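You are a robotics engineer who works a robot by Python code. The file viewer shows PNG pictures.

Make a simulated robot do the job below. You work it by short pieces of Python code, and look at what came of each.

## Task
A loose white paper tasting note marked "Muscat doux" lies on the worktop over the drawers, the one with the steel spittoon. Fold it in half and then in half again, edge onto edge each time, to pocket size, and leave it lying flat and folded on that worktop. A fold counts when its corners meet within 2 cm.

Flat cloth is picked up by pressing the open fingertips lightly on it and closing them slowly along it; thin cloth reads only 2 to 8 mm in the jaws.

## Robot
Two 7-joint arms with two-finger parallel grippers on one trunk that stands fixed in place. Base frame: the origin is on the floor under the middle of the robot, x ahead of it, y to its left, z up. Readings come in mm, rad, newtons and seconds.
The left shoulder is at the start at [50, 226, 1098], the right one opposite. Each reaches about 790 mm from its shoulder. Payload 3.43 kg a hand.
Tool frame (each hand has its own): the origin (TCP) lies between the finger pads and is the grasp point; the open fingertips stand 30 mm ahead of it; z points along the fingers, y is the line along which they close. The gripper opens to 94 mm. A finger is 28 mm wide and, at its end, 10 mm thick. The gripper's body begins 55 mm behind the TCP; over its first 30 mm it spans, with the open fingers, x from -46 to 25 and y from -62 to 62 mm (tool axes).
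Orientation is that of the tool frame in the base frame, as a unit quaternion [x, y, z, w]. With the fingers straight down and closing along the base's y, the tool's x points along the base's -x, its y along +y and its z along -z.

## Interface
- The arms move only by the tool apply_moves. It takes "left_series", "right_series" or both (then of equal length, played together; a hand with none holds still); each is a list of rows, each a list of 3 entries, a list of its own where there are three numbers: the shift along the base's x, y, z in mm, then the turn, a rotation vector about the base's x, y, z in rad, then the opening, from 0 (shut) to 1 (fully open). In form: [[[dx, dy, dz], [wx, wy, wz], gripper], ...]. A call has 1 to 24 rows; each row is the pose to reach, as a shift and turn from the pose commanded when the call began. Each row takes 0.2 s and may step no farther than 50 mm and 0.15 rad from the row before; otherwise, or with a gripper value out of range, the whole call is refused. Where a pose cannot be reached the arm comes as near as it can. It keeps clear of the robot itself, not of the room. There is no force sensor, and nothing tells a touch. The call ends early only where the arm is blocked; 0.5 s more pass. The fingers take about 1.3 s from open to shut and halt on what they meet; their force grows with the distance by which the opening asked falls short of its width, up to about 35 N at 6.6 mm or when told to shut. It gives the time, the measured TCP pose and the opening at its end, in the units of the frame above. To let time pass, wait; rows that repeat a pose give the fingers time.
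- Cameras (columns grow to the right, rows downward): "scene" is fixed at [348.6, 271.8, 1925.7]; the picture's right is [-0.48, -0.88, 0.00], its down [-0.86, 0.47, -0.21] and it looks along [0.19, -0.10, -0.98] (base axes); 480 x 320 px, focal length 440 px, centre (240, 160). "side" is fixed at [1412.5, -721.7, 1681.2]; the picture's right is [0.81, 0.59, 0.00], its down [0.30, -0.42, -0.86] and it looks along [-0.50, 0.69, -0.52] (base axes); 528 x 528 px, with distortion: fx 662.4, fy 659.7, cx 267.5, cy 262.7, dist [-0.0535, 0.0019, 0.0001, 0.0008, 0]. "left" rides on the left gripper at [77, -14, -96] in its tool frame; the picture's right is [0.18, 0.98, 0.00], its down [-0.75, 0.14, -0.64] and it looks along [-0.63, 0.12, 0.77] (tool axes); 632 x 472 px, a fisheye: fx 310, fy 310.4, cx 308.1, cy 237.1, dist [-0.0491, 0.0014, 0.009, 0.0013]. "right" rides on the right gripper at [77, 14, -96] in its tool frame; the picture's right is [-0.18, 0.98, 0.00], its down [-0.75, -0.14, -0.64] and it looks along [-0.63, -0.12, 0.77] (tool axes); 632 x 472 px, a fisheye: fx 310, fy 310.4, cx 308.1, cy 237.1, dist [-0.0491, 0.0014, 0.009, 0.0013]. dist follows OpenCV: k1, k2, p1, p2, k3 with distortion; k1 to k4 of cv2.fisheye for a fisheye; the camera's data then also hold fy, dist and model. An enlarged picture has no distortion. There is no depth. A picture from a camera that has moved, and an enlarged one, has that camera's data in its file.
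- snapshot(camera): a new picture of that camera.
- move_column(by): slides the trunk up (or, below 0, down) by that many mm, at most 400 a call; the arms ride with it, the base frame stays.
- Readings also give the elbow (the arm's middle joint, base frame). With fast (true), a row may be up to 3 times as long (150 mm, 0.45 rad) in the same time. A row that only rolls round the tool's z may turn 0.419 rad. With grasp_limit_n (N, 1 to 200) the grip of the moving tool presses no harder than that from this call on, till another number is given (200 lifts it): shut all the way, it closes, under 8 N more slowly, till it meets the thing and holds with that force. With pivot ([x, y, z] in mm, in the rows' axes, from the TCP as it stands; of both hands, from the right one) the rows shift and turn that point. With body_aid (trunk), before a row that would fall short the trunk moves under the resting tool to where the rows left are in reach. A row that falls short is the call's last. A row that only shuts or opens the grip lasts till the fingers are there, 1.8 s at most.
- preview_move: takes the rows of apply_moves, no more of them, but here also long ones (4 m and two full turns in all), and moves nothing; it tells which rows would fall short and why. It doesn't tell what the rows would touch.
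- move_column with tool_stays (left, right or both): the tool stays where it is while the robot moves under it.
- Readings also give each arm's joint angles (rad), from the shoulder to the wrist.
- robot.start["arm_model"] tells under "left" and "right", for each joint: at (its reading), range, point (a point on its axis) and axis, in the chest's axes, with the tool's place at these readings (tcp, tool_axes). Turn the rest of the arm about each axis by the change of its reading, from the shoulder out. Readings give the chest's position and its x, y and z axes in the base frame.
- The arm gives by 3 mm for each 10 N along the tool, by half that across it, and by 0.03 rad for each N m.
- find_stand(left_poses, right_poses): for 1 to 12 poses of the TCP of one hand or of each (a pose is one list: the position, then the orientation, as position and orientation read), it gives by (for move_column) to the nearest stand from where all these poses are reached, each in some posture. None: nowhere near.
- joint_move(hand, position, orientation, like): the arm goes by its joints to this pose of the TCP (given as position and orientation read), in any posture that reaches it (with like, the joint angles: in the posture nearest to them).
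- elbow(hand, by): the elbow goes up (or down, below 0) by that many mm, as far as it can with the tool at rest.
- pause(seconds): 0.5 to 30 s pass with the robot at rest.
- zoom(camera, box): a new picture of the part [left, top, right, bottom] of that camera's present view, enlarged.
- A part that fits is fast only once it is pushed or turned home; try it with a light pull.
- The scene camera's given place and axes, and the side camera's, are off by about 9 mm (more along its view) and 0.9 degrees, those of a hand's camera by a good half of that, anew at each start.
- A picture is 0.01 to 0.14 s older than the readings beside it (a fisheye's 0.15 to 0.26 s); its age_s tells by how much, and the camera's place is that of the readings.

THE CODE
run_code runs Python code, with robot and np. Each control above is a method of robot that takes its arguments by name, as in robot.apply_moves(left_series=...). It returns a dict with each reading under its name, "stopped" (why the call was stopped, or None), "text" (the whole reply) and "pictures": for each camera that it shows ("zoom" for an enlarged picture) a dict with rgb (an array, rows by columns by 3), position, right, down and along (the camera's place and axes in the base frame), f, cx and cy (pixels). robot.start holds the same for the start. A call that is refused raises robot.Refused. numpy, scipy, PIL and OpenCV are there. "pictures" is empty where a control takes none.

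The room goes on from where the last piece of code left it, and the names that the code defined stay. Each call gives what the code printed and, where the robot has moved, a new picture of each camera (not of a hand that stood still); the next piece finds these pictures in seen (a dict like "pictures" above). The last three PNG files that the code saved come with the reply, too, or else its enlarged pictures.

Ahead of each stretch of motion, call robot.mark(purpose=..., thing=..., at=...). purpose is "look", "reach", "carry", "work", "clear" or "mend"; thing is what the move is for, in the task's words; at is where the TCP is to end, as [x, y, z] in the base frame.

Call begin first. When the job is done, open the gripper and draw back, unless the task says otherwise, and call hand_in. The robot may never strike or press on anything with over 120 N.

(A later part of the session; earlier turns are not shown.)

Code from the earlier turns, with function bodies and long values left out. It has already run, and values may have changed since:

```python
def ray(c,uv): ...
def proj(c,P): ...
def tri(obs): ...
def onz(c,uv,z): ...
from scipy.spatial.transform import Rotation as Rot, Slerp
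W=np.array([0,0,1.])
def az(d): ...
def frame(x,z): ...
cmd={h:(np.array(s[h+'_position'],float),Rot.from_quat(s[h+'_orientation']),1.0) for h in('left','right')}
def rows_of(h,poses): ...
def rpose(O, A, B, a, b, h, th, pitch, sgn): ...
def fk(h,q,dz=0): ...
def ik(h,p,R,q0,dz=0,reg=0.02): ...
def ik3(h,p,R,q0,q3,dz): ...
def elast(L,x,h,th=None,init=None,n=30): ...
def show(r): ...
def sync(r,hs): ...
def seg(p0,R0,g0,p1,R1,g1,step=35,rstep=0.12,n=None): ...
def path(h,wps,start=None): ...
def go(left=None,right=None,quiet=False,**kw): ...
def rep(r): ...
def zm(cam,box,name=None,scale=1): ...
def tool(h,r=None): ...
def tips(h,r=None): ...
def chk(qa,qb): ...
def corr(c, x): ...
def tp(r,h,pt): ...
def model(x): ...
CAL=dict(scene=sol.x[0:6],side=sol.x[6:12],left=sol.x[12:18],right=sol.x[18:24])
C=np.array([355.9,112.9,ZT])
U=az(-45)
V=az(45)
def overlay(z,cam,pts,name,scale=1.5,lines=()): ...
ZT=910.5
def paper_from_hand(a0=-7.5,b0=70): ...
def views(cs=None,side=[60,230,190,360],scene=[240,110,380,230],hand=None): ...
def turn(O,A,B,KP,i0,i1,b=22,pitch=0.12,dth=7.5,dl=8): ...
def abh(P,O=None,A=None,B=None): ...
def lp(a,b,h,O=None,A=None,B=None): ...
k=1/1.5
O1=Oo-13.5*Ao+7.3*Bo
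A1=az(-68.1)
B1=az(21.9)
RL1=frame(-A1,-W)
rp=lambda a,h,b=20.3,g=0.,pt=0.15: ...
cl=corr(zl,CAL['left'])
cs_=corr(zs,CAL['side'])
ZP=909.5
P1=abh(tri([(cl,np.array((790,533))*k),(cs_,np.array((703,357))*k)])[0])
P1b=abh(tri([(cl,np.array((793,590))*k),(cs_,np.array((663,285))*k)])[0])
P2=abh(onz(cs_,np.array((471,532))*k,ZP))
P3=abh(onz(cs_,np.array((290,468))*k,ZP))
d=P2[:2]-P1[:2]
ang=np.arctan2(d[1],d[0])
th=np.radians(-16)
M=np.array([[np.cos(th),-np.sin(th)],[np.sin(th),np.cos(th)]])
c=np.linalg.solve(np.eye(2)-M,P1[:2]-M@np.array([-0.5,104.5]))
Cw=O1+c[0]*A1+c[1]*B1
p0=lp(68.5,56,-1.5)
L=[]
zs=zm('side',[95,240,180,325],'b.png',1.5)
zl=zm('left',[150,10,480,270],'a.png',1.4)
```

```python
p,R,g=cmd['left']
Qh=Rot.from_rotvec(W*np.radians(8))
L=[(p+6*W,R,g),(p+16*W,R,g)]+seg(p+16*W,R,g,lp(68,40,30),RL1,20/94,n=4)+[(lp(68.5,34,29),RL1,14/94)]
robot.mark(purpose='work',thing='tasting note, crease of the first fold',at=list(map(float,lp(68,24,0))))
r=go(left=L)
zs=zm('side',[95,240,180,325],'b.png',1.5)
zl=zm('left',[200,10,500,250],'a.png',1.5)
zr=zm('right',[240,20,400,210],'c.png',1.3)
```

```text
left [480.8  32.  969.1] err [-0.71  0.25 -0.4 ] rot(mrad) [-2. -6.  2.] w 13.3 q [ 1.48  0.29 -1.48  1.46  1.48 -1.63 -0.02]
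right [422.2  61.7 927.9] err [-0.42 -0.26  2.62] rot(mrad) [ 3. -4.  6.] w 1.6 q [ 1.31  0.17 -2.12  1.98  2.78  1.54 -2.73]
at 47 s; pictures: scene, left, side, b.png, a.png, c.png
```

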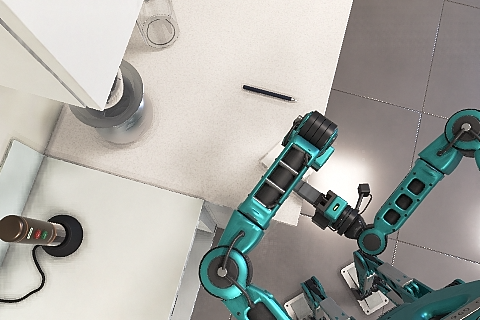

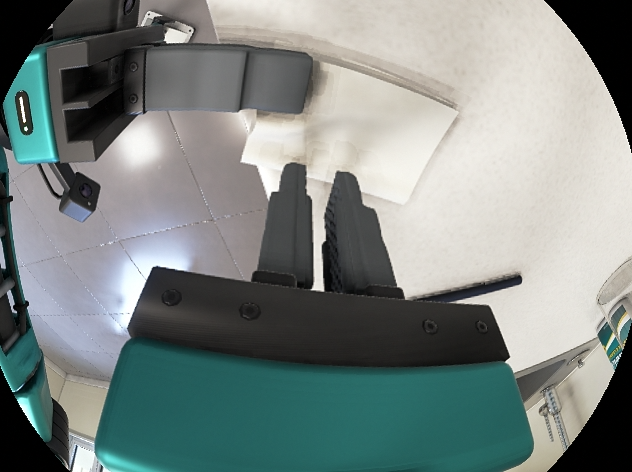

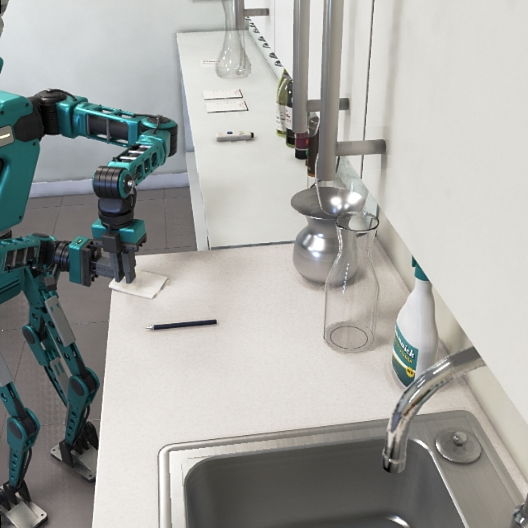

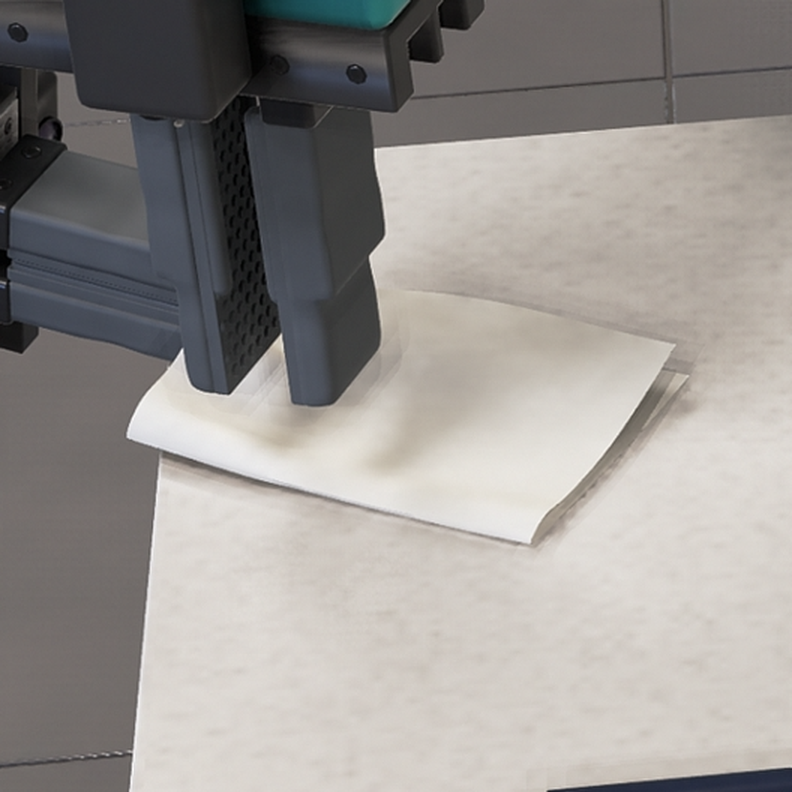

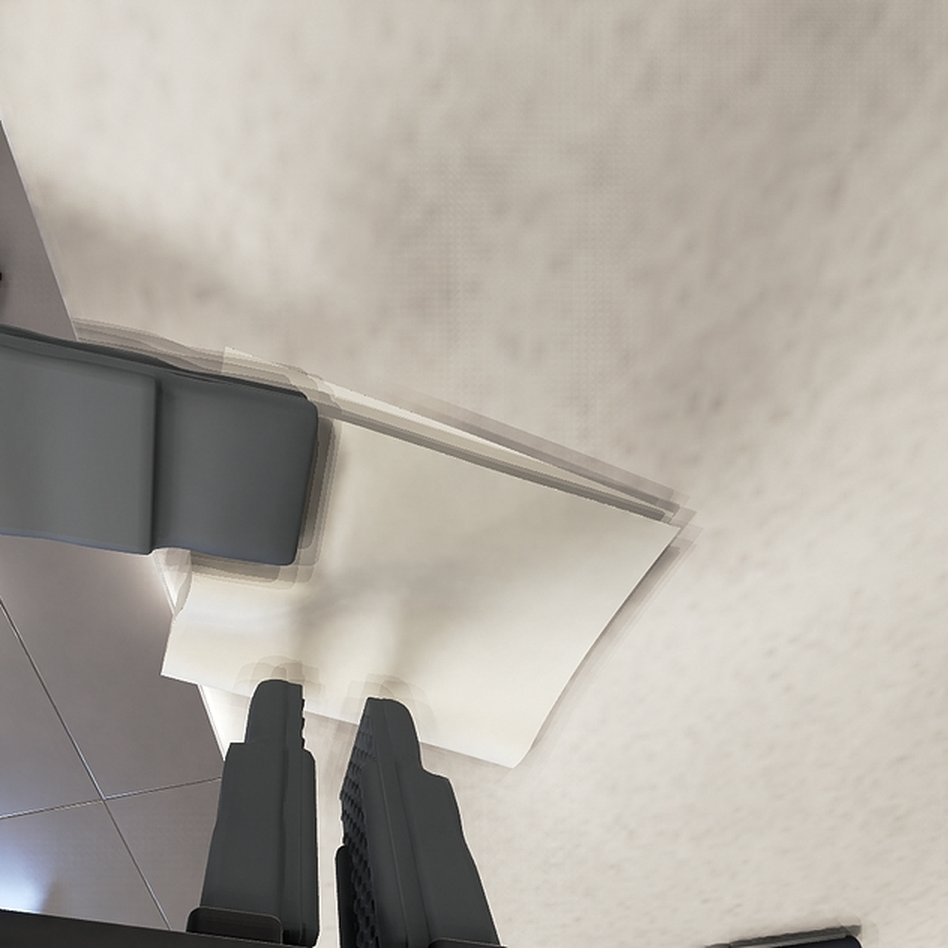

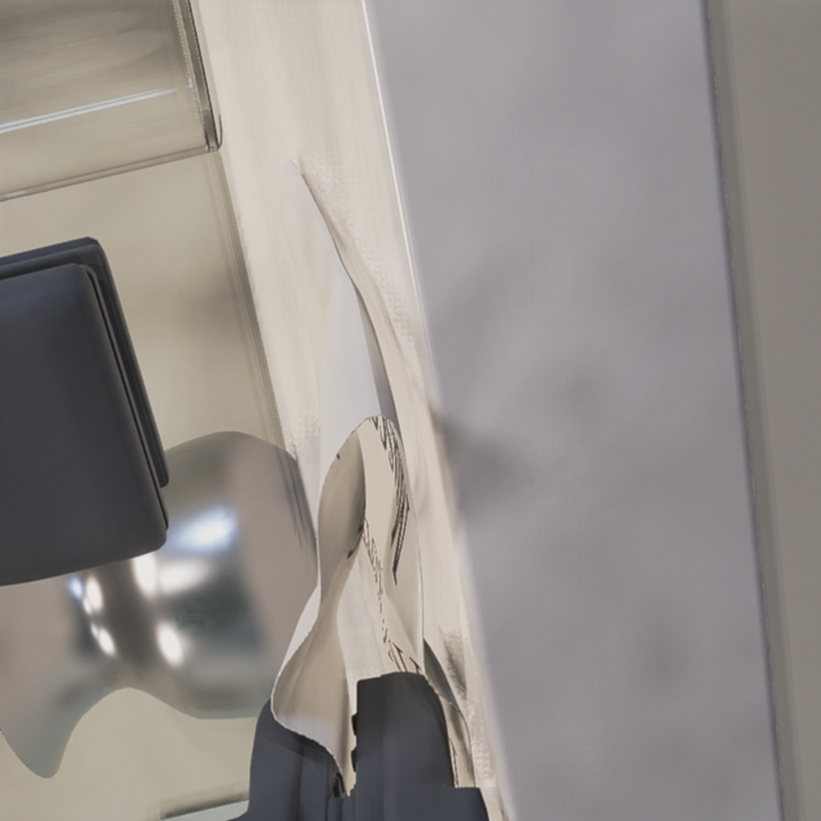

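```python
cl=corr(zl,CAL['left']);cs_=corr(zs,CAL['side'])
Pf,e=tri([(cl,np.array((514,767))*k),(cs_,np.array((531,544))*k)]);Pn,e2=tri([(cl,np.array((162,674))*k),(cs_,np.array((127,438))*k)])
print(abh(Pf),e,abh(Pn),e2)
dB=(Pf-Pn);dB[2]=0;dB/=np.linalg.norm(dB);dA=np.cross(dB,W);print(np.degrees(np.arctan2(dA[1],dA[0])))
RLc=frame(-dA,-W)
def onc(t,h,back=8):
    P=Pf-(105-t)*dB-back*dA;P=P.copy();P[2]=ZT+30+h;return P
robot.mark(purpose='work',thing='tasting note, crease of the first fold',at=list(map(float,onc(66,0))))
L=[(onc(50,24),RLc,.15),(onc(63,17),RLc,.15),(onc(66,9),RLc,.15),(onc(66,3),RLc,.15),(onc(66,-2.5),RLc,.15)]
r=go(left=L,quiet=True)
robot.mark(purpose='clear',thing='tasting note',at=list(map(float,rp(18.5,17,-28)[0])))
Rr=[rp(18.5,14,g=0),rp(18.5,16,g=6.5/94),rp(18.5,16.2,g=6.5/94),rp(18.5,16.5,14,6.5/94),rp(18.5,17,4,6.5/94),rp(18.5,18,-10,6.5/94),rp(18.5,19,-28,6.5/94)]
r=go(right=Rr)
zs=zm('side',[95,240,180,325],'b.png',1.5)
zl=zm('left',[150,10,480,270],'a.png',1.5)
zr=zm('right',[240,20,400,210],'c.png',1.3)
```

```text
[82.67 97.14 -0.33] [0.7, 0.7] [70.54 -7.08  3.44] [0.5, 0.5]
-74.74022239083979
left [506.6  40.  941.7] err [0.95 0.4  3.7 ] rot(mrad) [-1. -2.  6.] w 13.4 q [ 1.44  0.27 -1.5   1.34  1.44 -1.58 -0.24]
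right [377.9  44.7 934.7] err [0.09 0.75 0.72] rot(mrad) [ 4. -5.  3.] w 7.0 q [ 1.3   0.18 -2.16  2.13  2.74  1.69 -2.76]
at 51 s; pictures: scene, right, left, side, b.png, a.png, c.png
```

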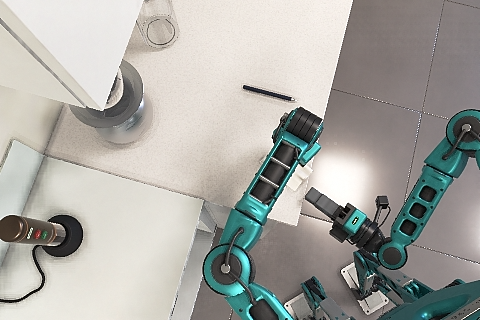

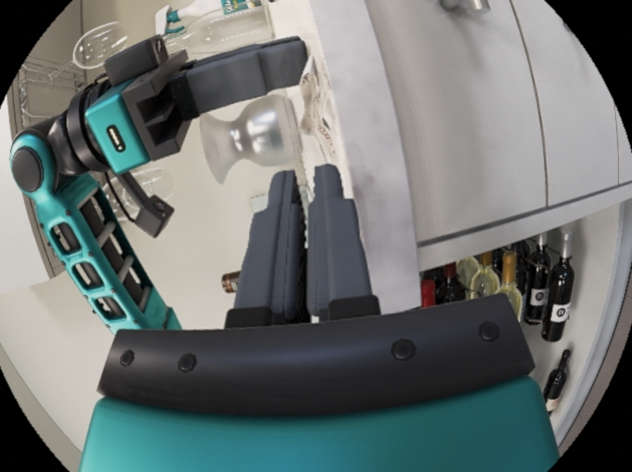

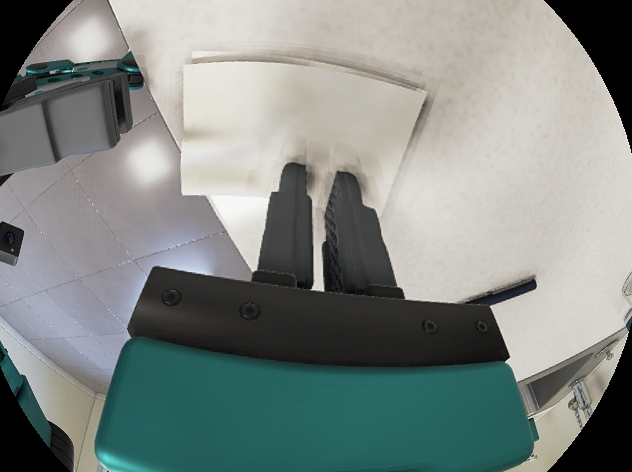

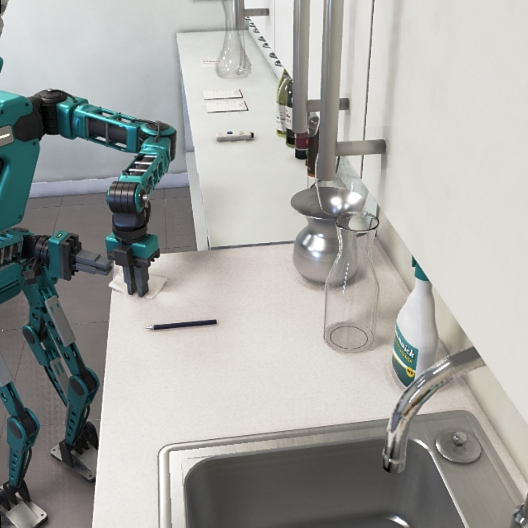

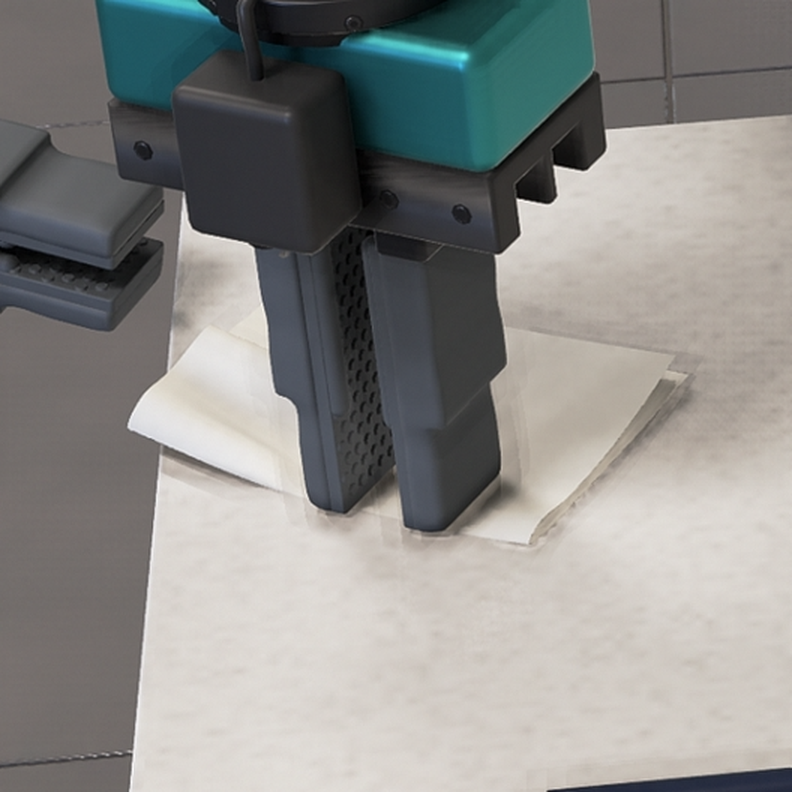

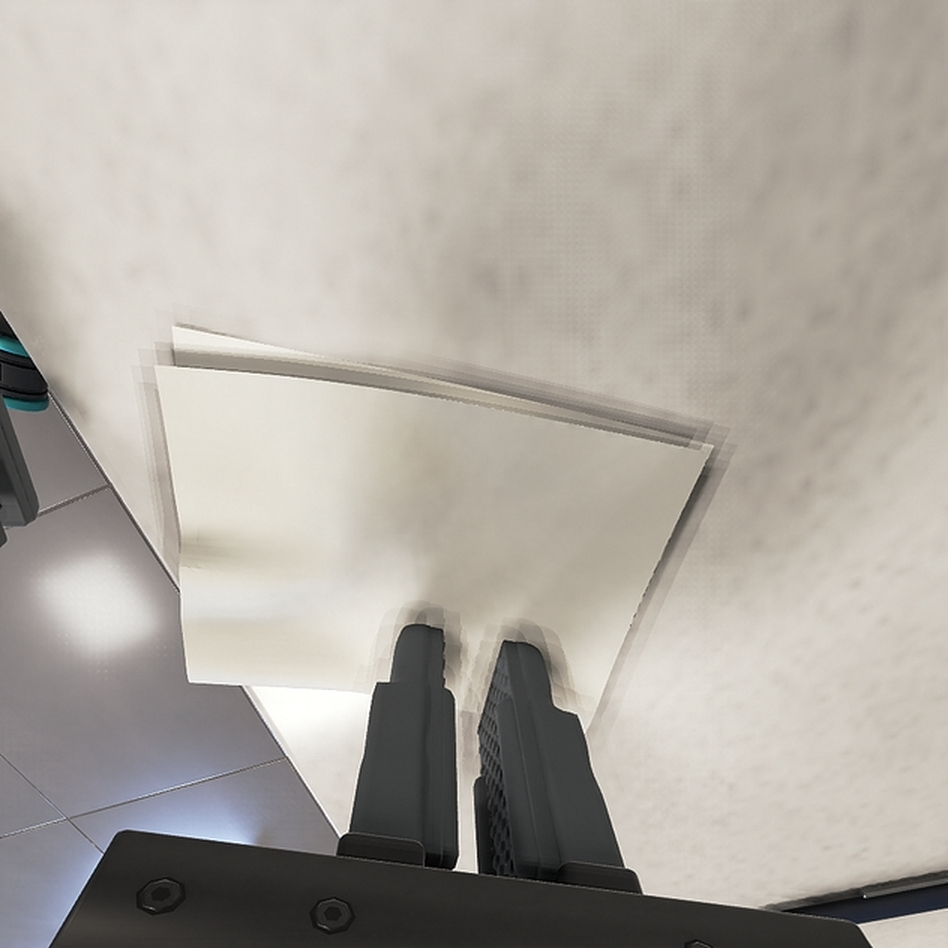

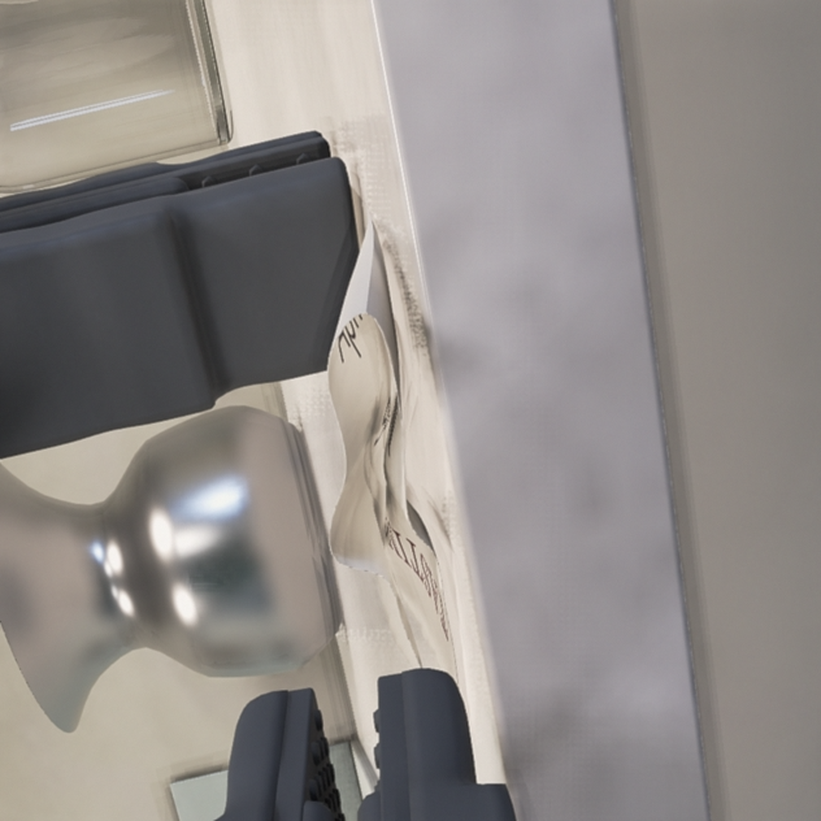

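```python
A2=az(-68);B2=az(22);O2=C+85*U+10*V;RL2=frame(-A2,-W)
O2i=O2+30*V
# old +b (dB) -> A2 ; old +a (dA) -> -B2
Rt=frame(B2,-W)
pt=O2i+66*A2+8*B2+(30-1.0)*W
p0=cmd['left'][0].copy();p0[2]=pt[2]
L=seg(p0,RLc,.15,pt,Rt,.15,n=16)
pre2=rpose(O2,A2,B2,97,-30,3,0,0,-1)
a0,b0,_=abh(tips('right').mean(0),O2,A2,B2);print(a0,b0)
Rr=[]
for t in np.linspace(0,1,25)[1:]:
    Rr.append((*rpose(O2,A2,B2,a0+(97-a0)*t,b0+(-30-b0)*t-4*np.sin(np.pi*t),19-16*t+14*np.sin(np.pi*t),np.pi*(1-t),0.15*(1-t),-1),(7+25*t)/94))
L=seg(p0,RLc,.15,pt,Rt,.15,n=20)
print(robot.preview_move(left_series=rows_of('left',L+[L[-1]]*4),right_series=rows_of('right',Rr))['text'])
robot.mark(purpose='carry',thing='tasting note, turned for the second fold',at=list(map(float,pt)))
r=go(left=L,right=Rr)
cs=[O2i,O2i+105*A2,O2i+76*B2,O2i+105*A2+76*B2]
zs=zm('side',[90,235,190,335]);overlay(zs,'side',cs,'b.png',1.6)
zl=zm('left',[160,10,490,270]);overlay(zl,'left',cs,'a.png',1.5)
zr=zm('right',[220,0,400,200],'c.png',1.3)
```

```text
-2.904938550708606 -17.879869440853614
every row is in reach
left [474.9  22.7 941.1] err [-1.53 -0.18  1.6 ] rot(mrad) [ 2. -2. -4.] w 13.3 q [ 1.48  0.27 -1.56  1.45  1.48 -1.55 -1.57]
right [402.5 -53.  914.3] err [-1.28 -0.45  0.8 ] rot(mrad) [ 2.  4. -1.] w 32.3 q [ 0.58  0.72 -1.54  2.13  2.12  1.08  0.14]
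at 56 s; pictures: scene, right, left, side, b.png, a.png, c.png
```

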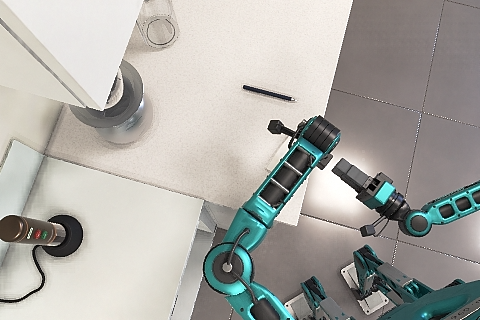

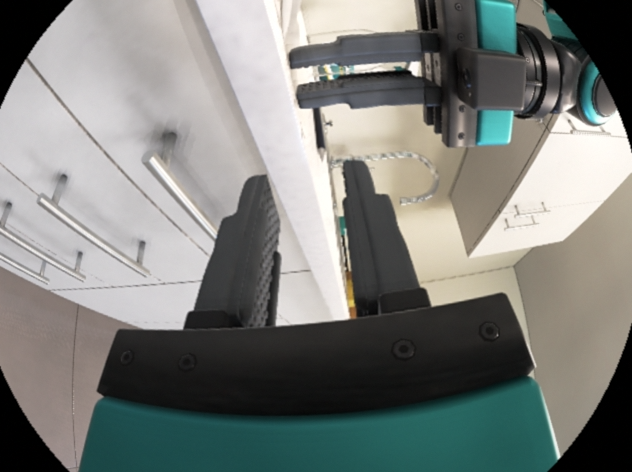

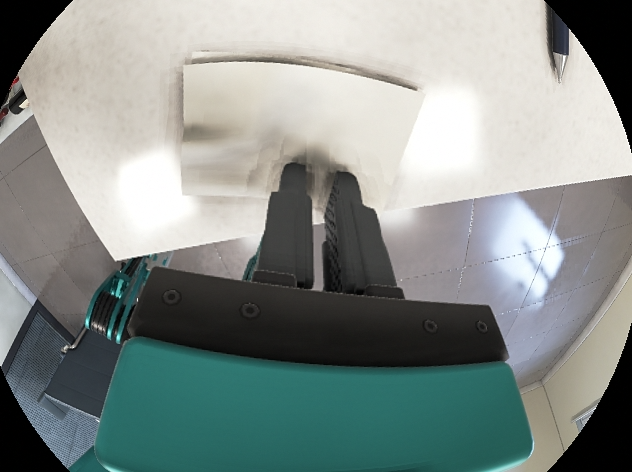

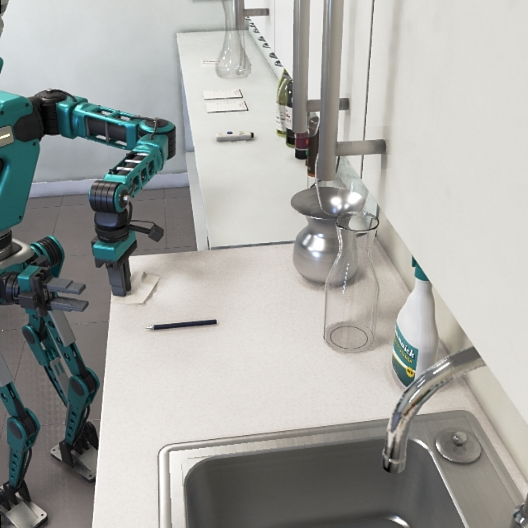

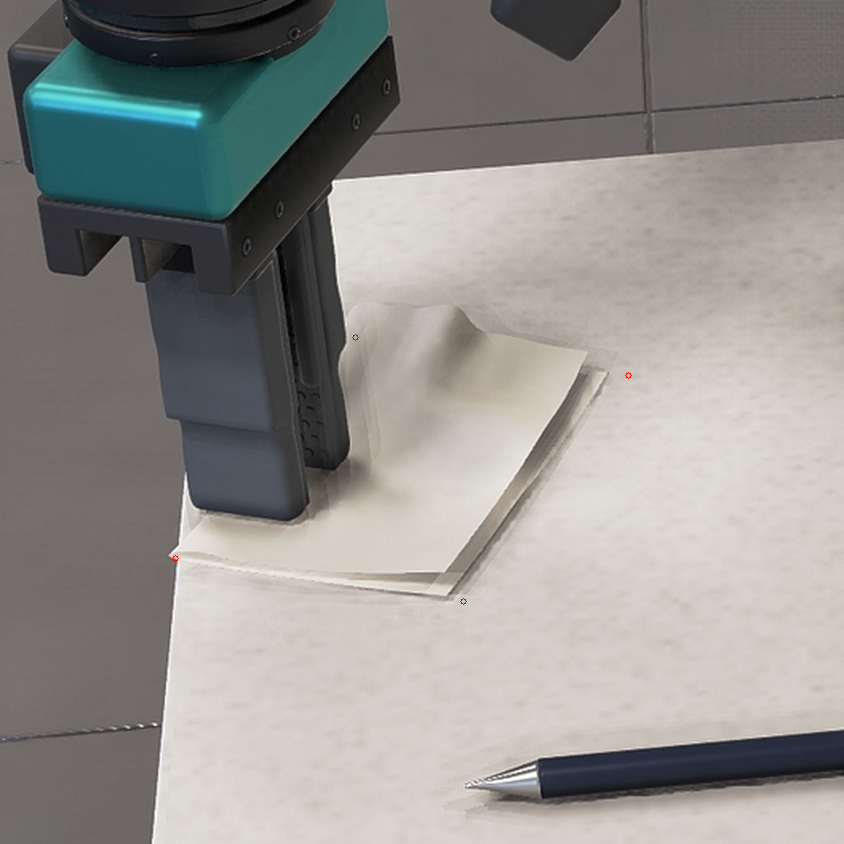

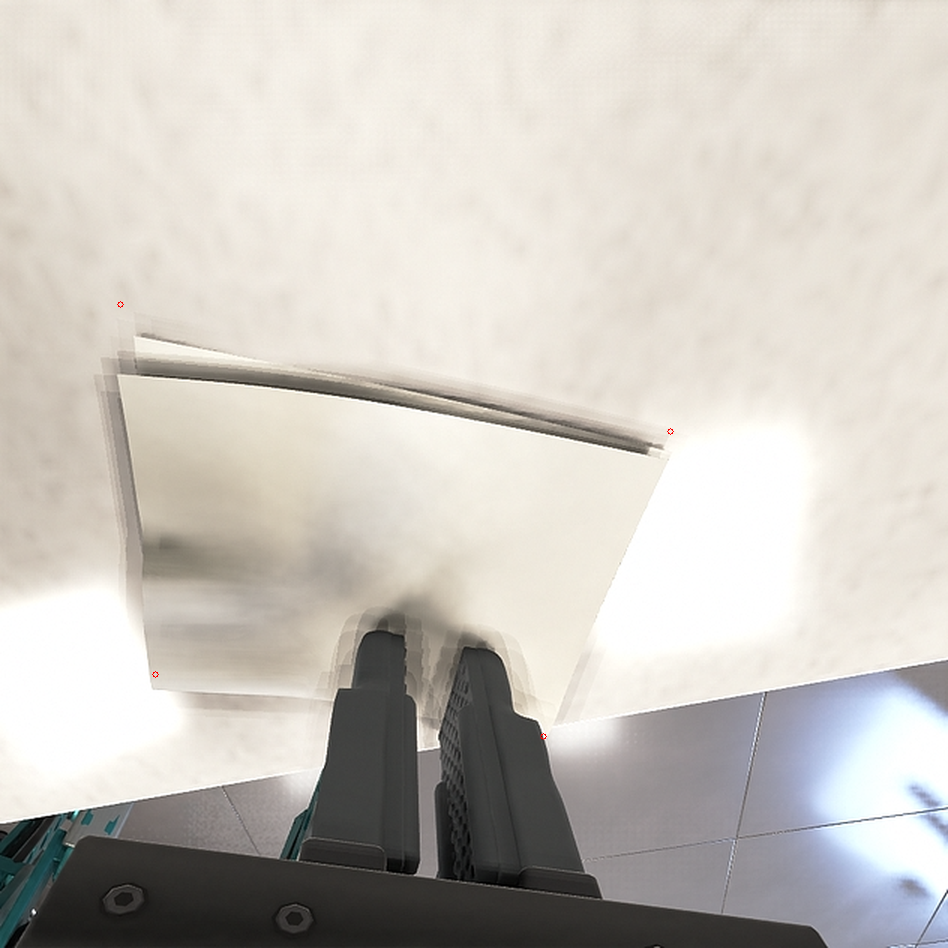

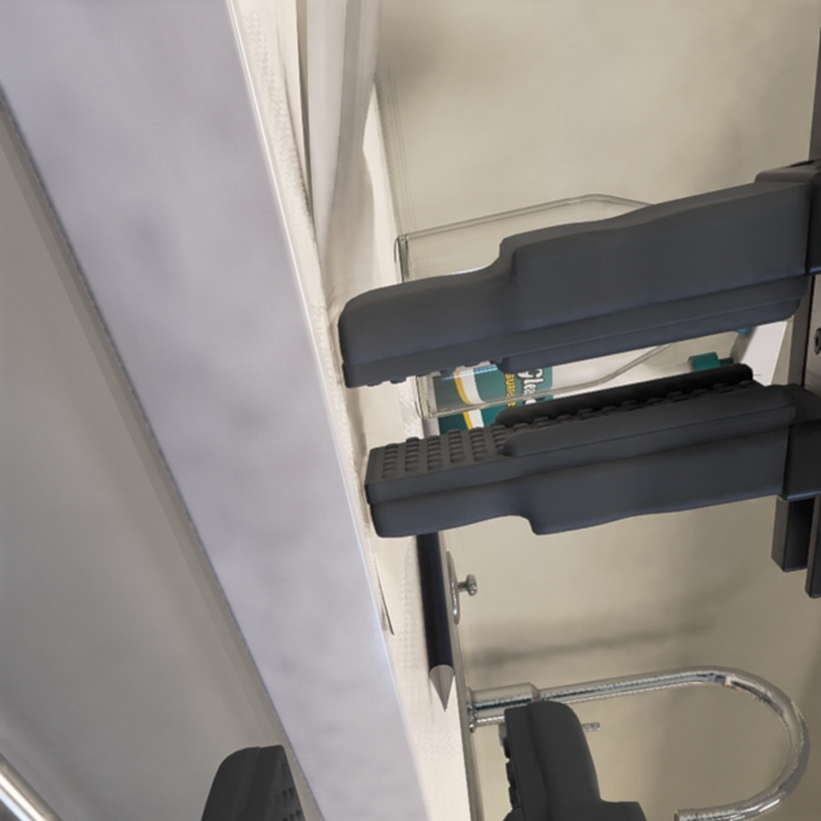

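```python
cl=corr(zl,CAL['left']);cs_=corr(zs,CAL['side'])
f2=lambda P:abh(P,O2i,A2,B2)
for nm,pl,ps_ in(('near low',(135,337),(608,371)),('near up',(118,374),(586,352)),('far up',(668,457),(446,572)),('ridge',(143,565),(455,306))):
    P,e=tri([(cl,np.array(pl)/1.5),(cs_,np.array(ps_)/1.6)]);print(nm,f2(P),e)
print('far low',f2(onz(cs_,np.array((447,596))/1.6,ZP)),'crease far',f2(onz(cs_,np.array((168,554))/1.6,ZP+1)),'crease near',f2(onz(cl,np.array((152,688))/1.5,ZP+8)),f2(onz(cl,np.array((330,700))/1.5,ZP+2)))
print(f2(tips('left'))[[0,1,4,5]])
```

```text
near low [ 3.02 72.03  2.69] [0.1, 0.1]
near up [ 0.97 65.97  6.35] [0.5, 0.5]
far up [103.75  72.13   7.15] [0.5, 0.5]
ridge [ 6.64 34.95 18.39] [1.9, 1.9]
far low [102.39  70.34  -1.  ] crease far [103.49  -2.75   0.  ] crease near [1.33 0.4  7.  ] [45.11  1.29  1.  ]
[[58.95 20.61  0.64]
 [58.85 -7.39  0.58]
 [72.25 20.56  0.62]
 [72.15 -7.44  0.56]]
at 56 s; pictures: none, as the robot has not moved
```

```python
l2=lambda a,b,h,O=None:lp(a,b,h,O2i if O is None else O,A2,B2)
robot.mark(purpose='work',thing='tasting note, crease of the first fold',at=list(map(float,l2(17,7,0))))
L=[(l2(66,8,6),Rt,.15),(l2(60,8,17),Rt,.14),(l2(42,7.5,26),Rt,.13),(l2(24,7,27),Rt,.12),(l2(18,7,24),Rt,.12)]
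r=go(left=L)
zs=zm('side',[95,245,180,330],'b.png',1.6)
zl=zm('left',[220,10,520,270],'a.png',1.5)
zr=zm('right',[220,0,400,200],'c.png',1.3)
```

```text
left [457.1  67.9 963.6] err [-0.42  0.89 -0.9 ] rot(mrad) [ 2. -2. -4.] w 10.5 q [ 1.5   0.43 -1.52  1.64  1.51 -1.59 -1.55]
right [402.8 -52.6 913.9] err [-0.98 -0.05  0.4 ] rot(mrad) [-0.  2.  0.] w 32.3 q [ 0.58  0.72 -1.54  2.13  2.12  1.08  0.14]
at 57 s; pictures: scene, left, side, b.png, a.png, c.png
```

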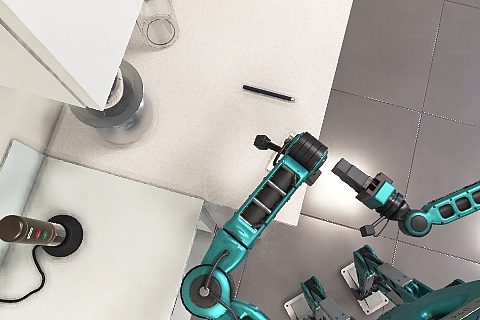

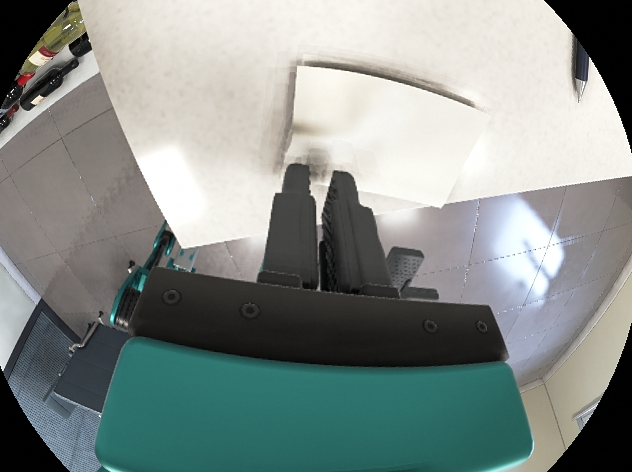

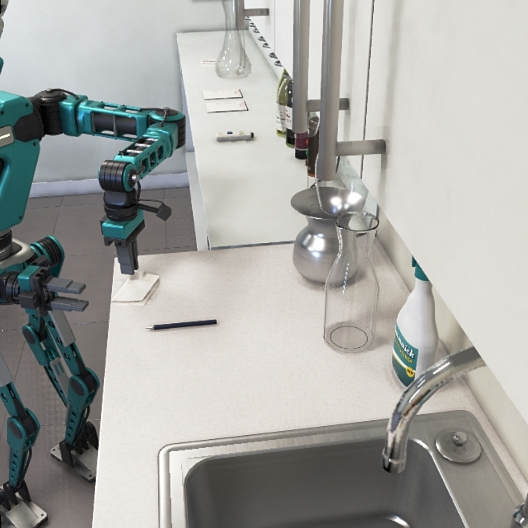

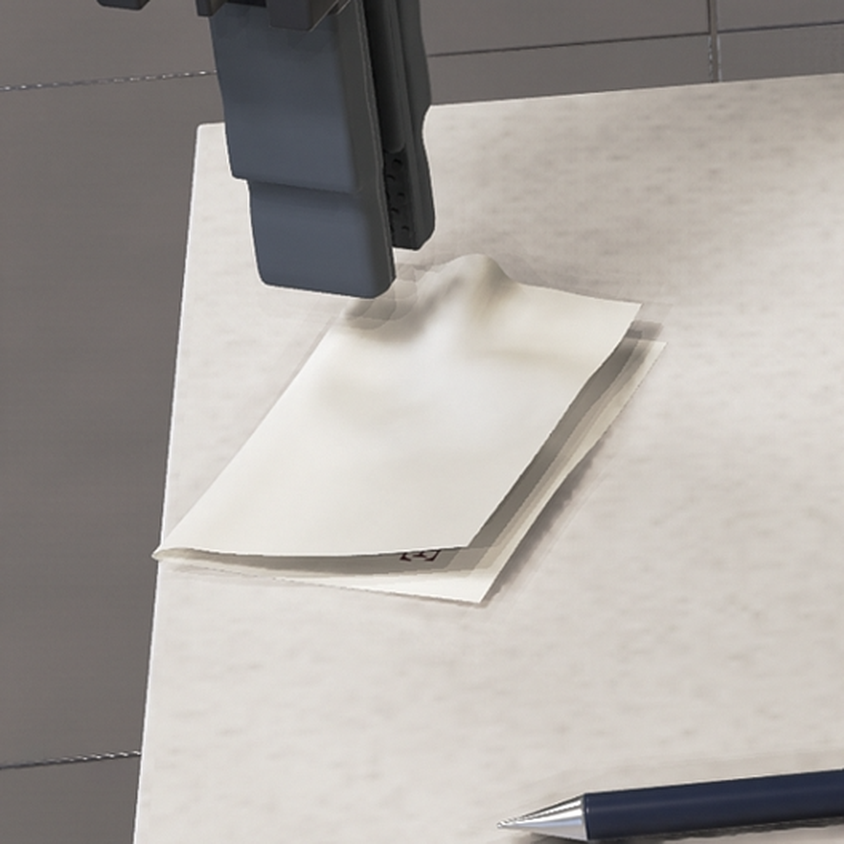

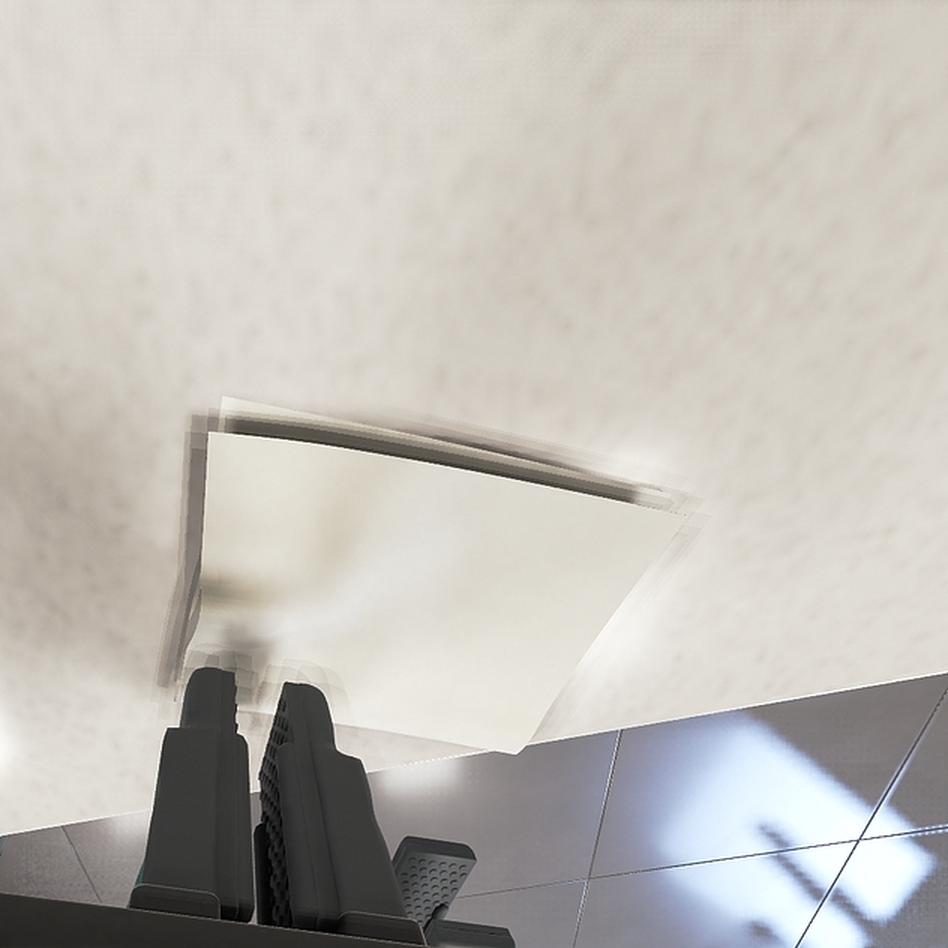

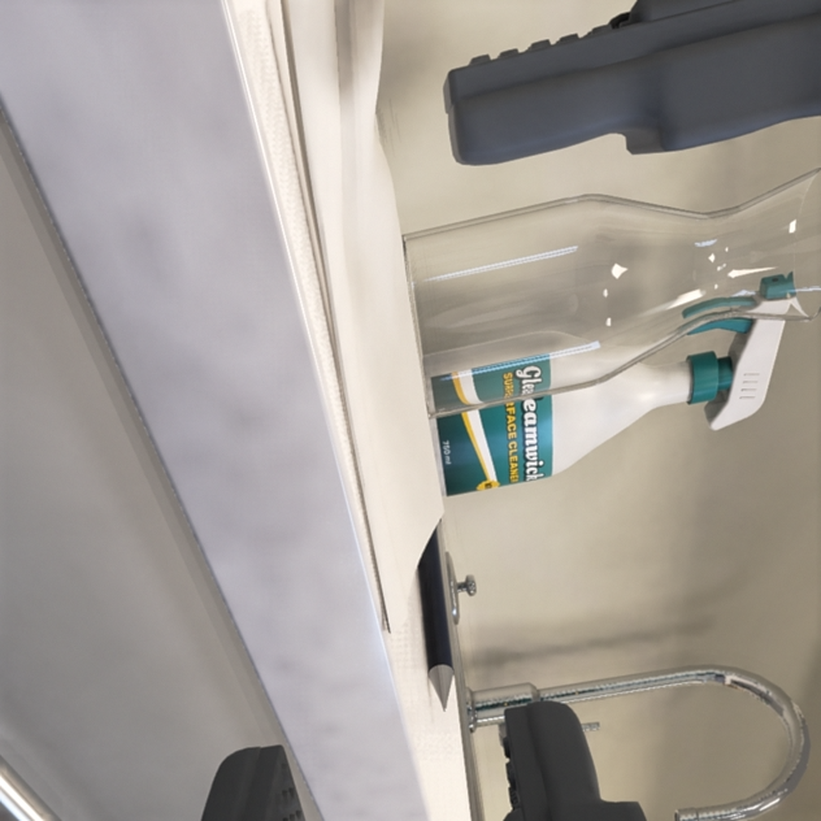

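```python
L=[(l2(17,7,h),Rt,.12) for h in(16,10,5,1,-3.5)]
r=go(left=L)
zs=zm('side',[95,245,180,330],'b.png',1.6)
zl=zm('left',[220,10,520,270],'a.png',1.3)
zr=zm('right',[220,0,400,200],'c.png',1.3)
```

```text
left [456.7  68.3 942.4] err [-0.45  0.36  5.4 ] rot(mrad) [ 1. -4. -4.] w 10.5 q [ 1.46  0.43 -1.54  1.64  1.46 -1.56 -1.55]
right [402.3 -52.6 914.3] err [-1.48 -0.05  0.8 ] rot(mrad) [-0.  2.  0.] w 32.3 q [ 0.58  0.72 -1.54  2.13  2.12  1.08  0.14]
at 59 s; pictures: scene, left, side, b.png, a.png, c.png
```

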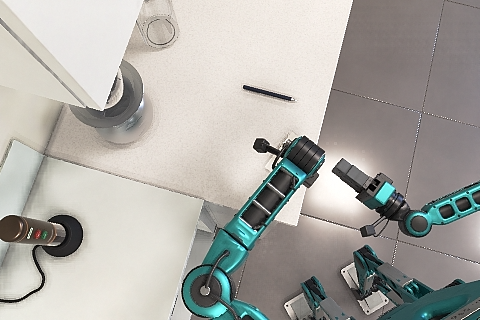

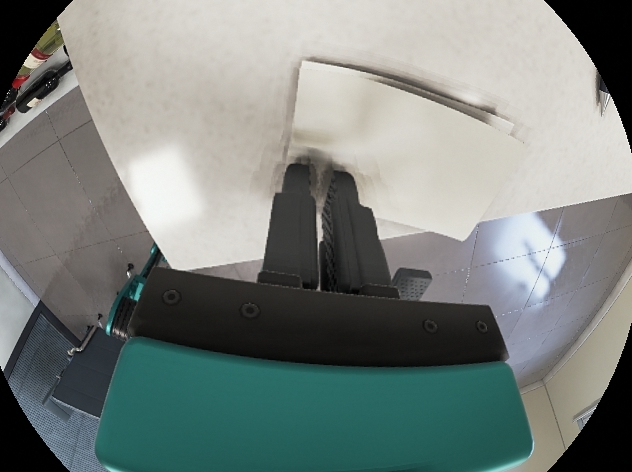

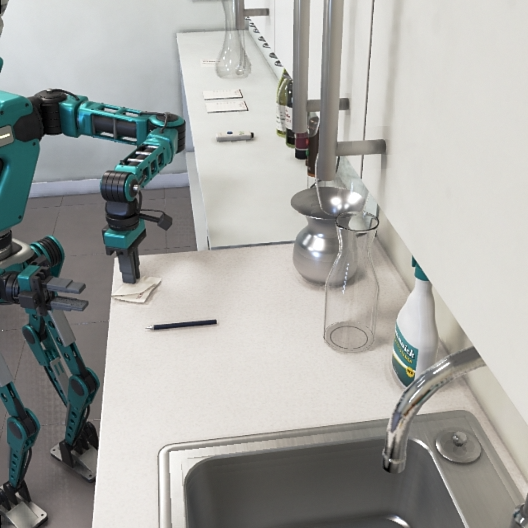

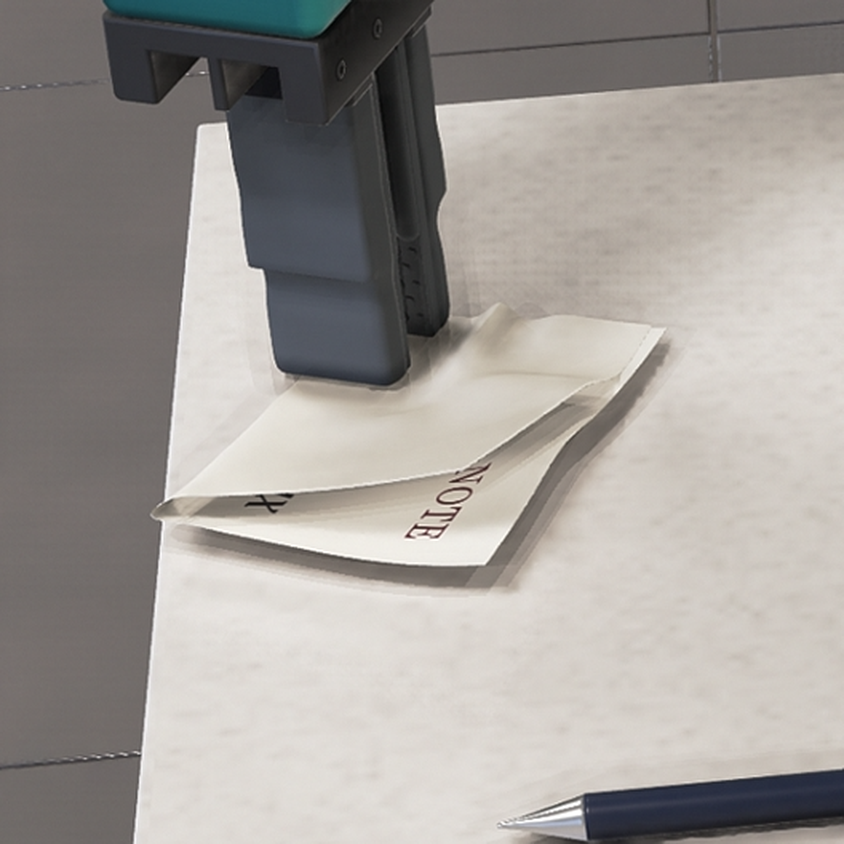

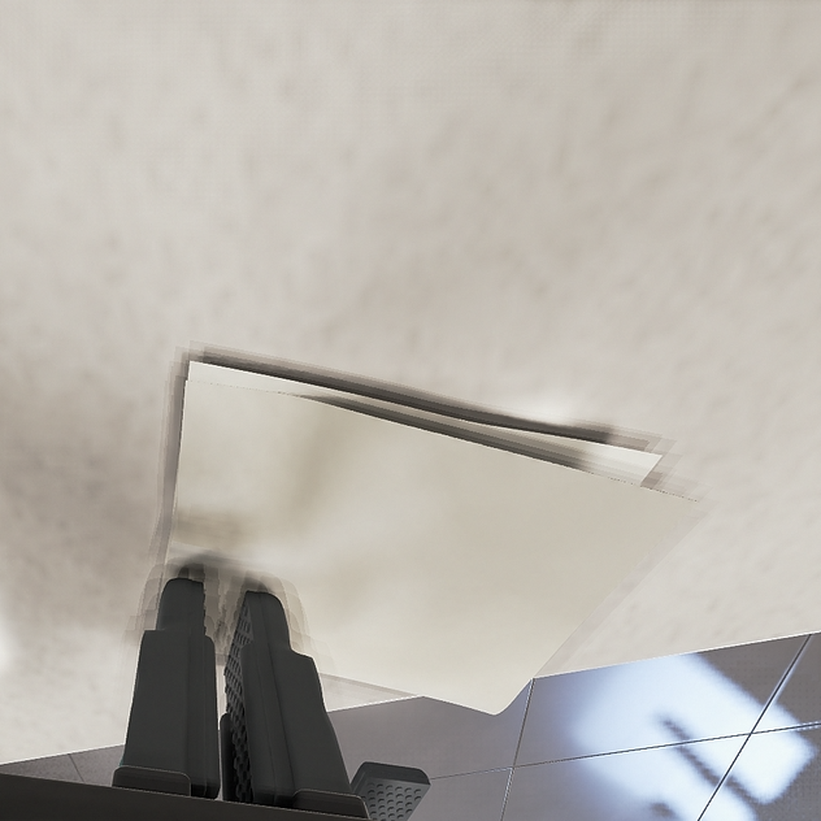

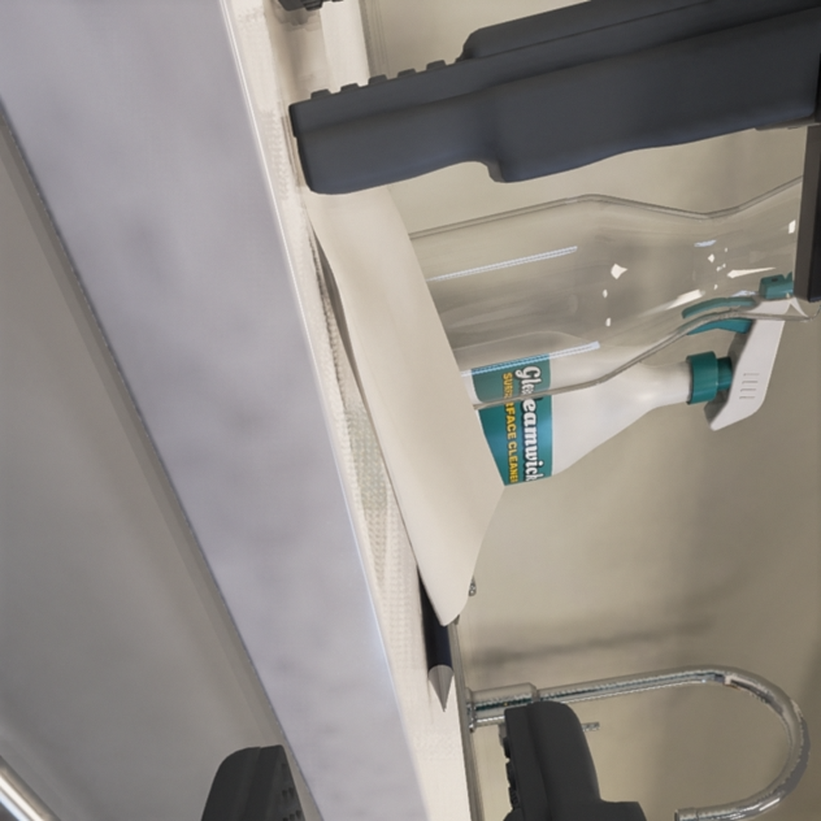

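```python
robot.mark(purpose='mend',thing='tasting note, wrinkle',at=list(map(float,l2(12,36,0))))
L=[(l2(17,7,6),Rt,.12),(l2(17,8,18),Rt,.12)]
sl=Slerp([0,1],Rot.concatenate([Rt,RL2]))
for t in np.linspace(0,1,7)[1:]:
    L.append((l2(17-5*t,8+27*t,18+14*min(1,2.5*t)),sl(t),.12-.1*t))
L=[L[0],L[1]]+[x for a,b in zip(L[1:-1],L[2:]) for x in seg(*a,*b,n=2)]+[(l2(12,35,28),RL2,.02)]
r=go(left=L)
zs=zm('side',[95,245,180,330],'b.png',1.6)
zl=zm('left',[180,60,480,300],'a.png',1.3)
zr=zm('right',[220,0,400,200],'c.png',1.3)
```

```text
left [481.8  82.6 967.8] err [ 0.56 -0.47 -0.7 ] rot(mrad) [ 0. -0.  0.] w 2.0 q [ 1.49  0.44 -1.49  1.55  1.5  -1.61 -0.08]
right [402.7 -52.6 913.9] err [-1.08 -0.05  0.4 ] rot(mrad) [-0.  2.  0.] w 32.3 q [ 0.58  0.72 -1.54  2.12  2.11  1.08  0.14]
at 62 s; pictures: scene, left, side, b.png, a.png, c.png
```

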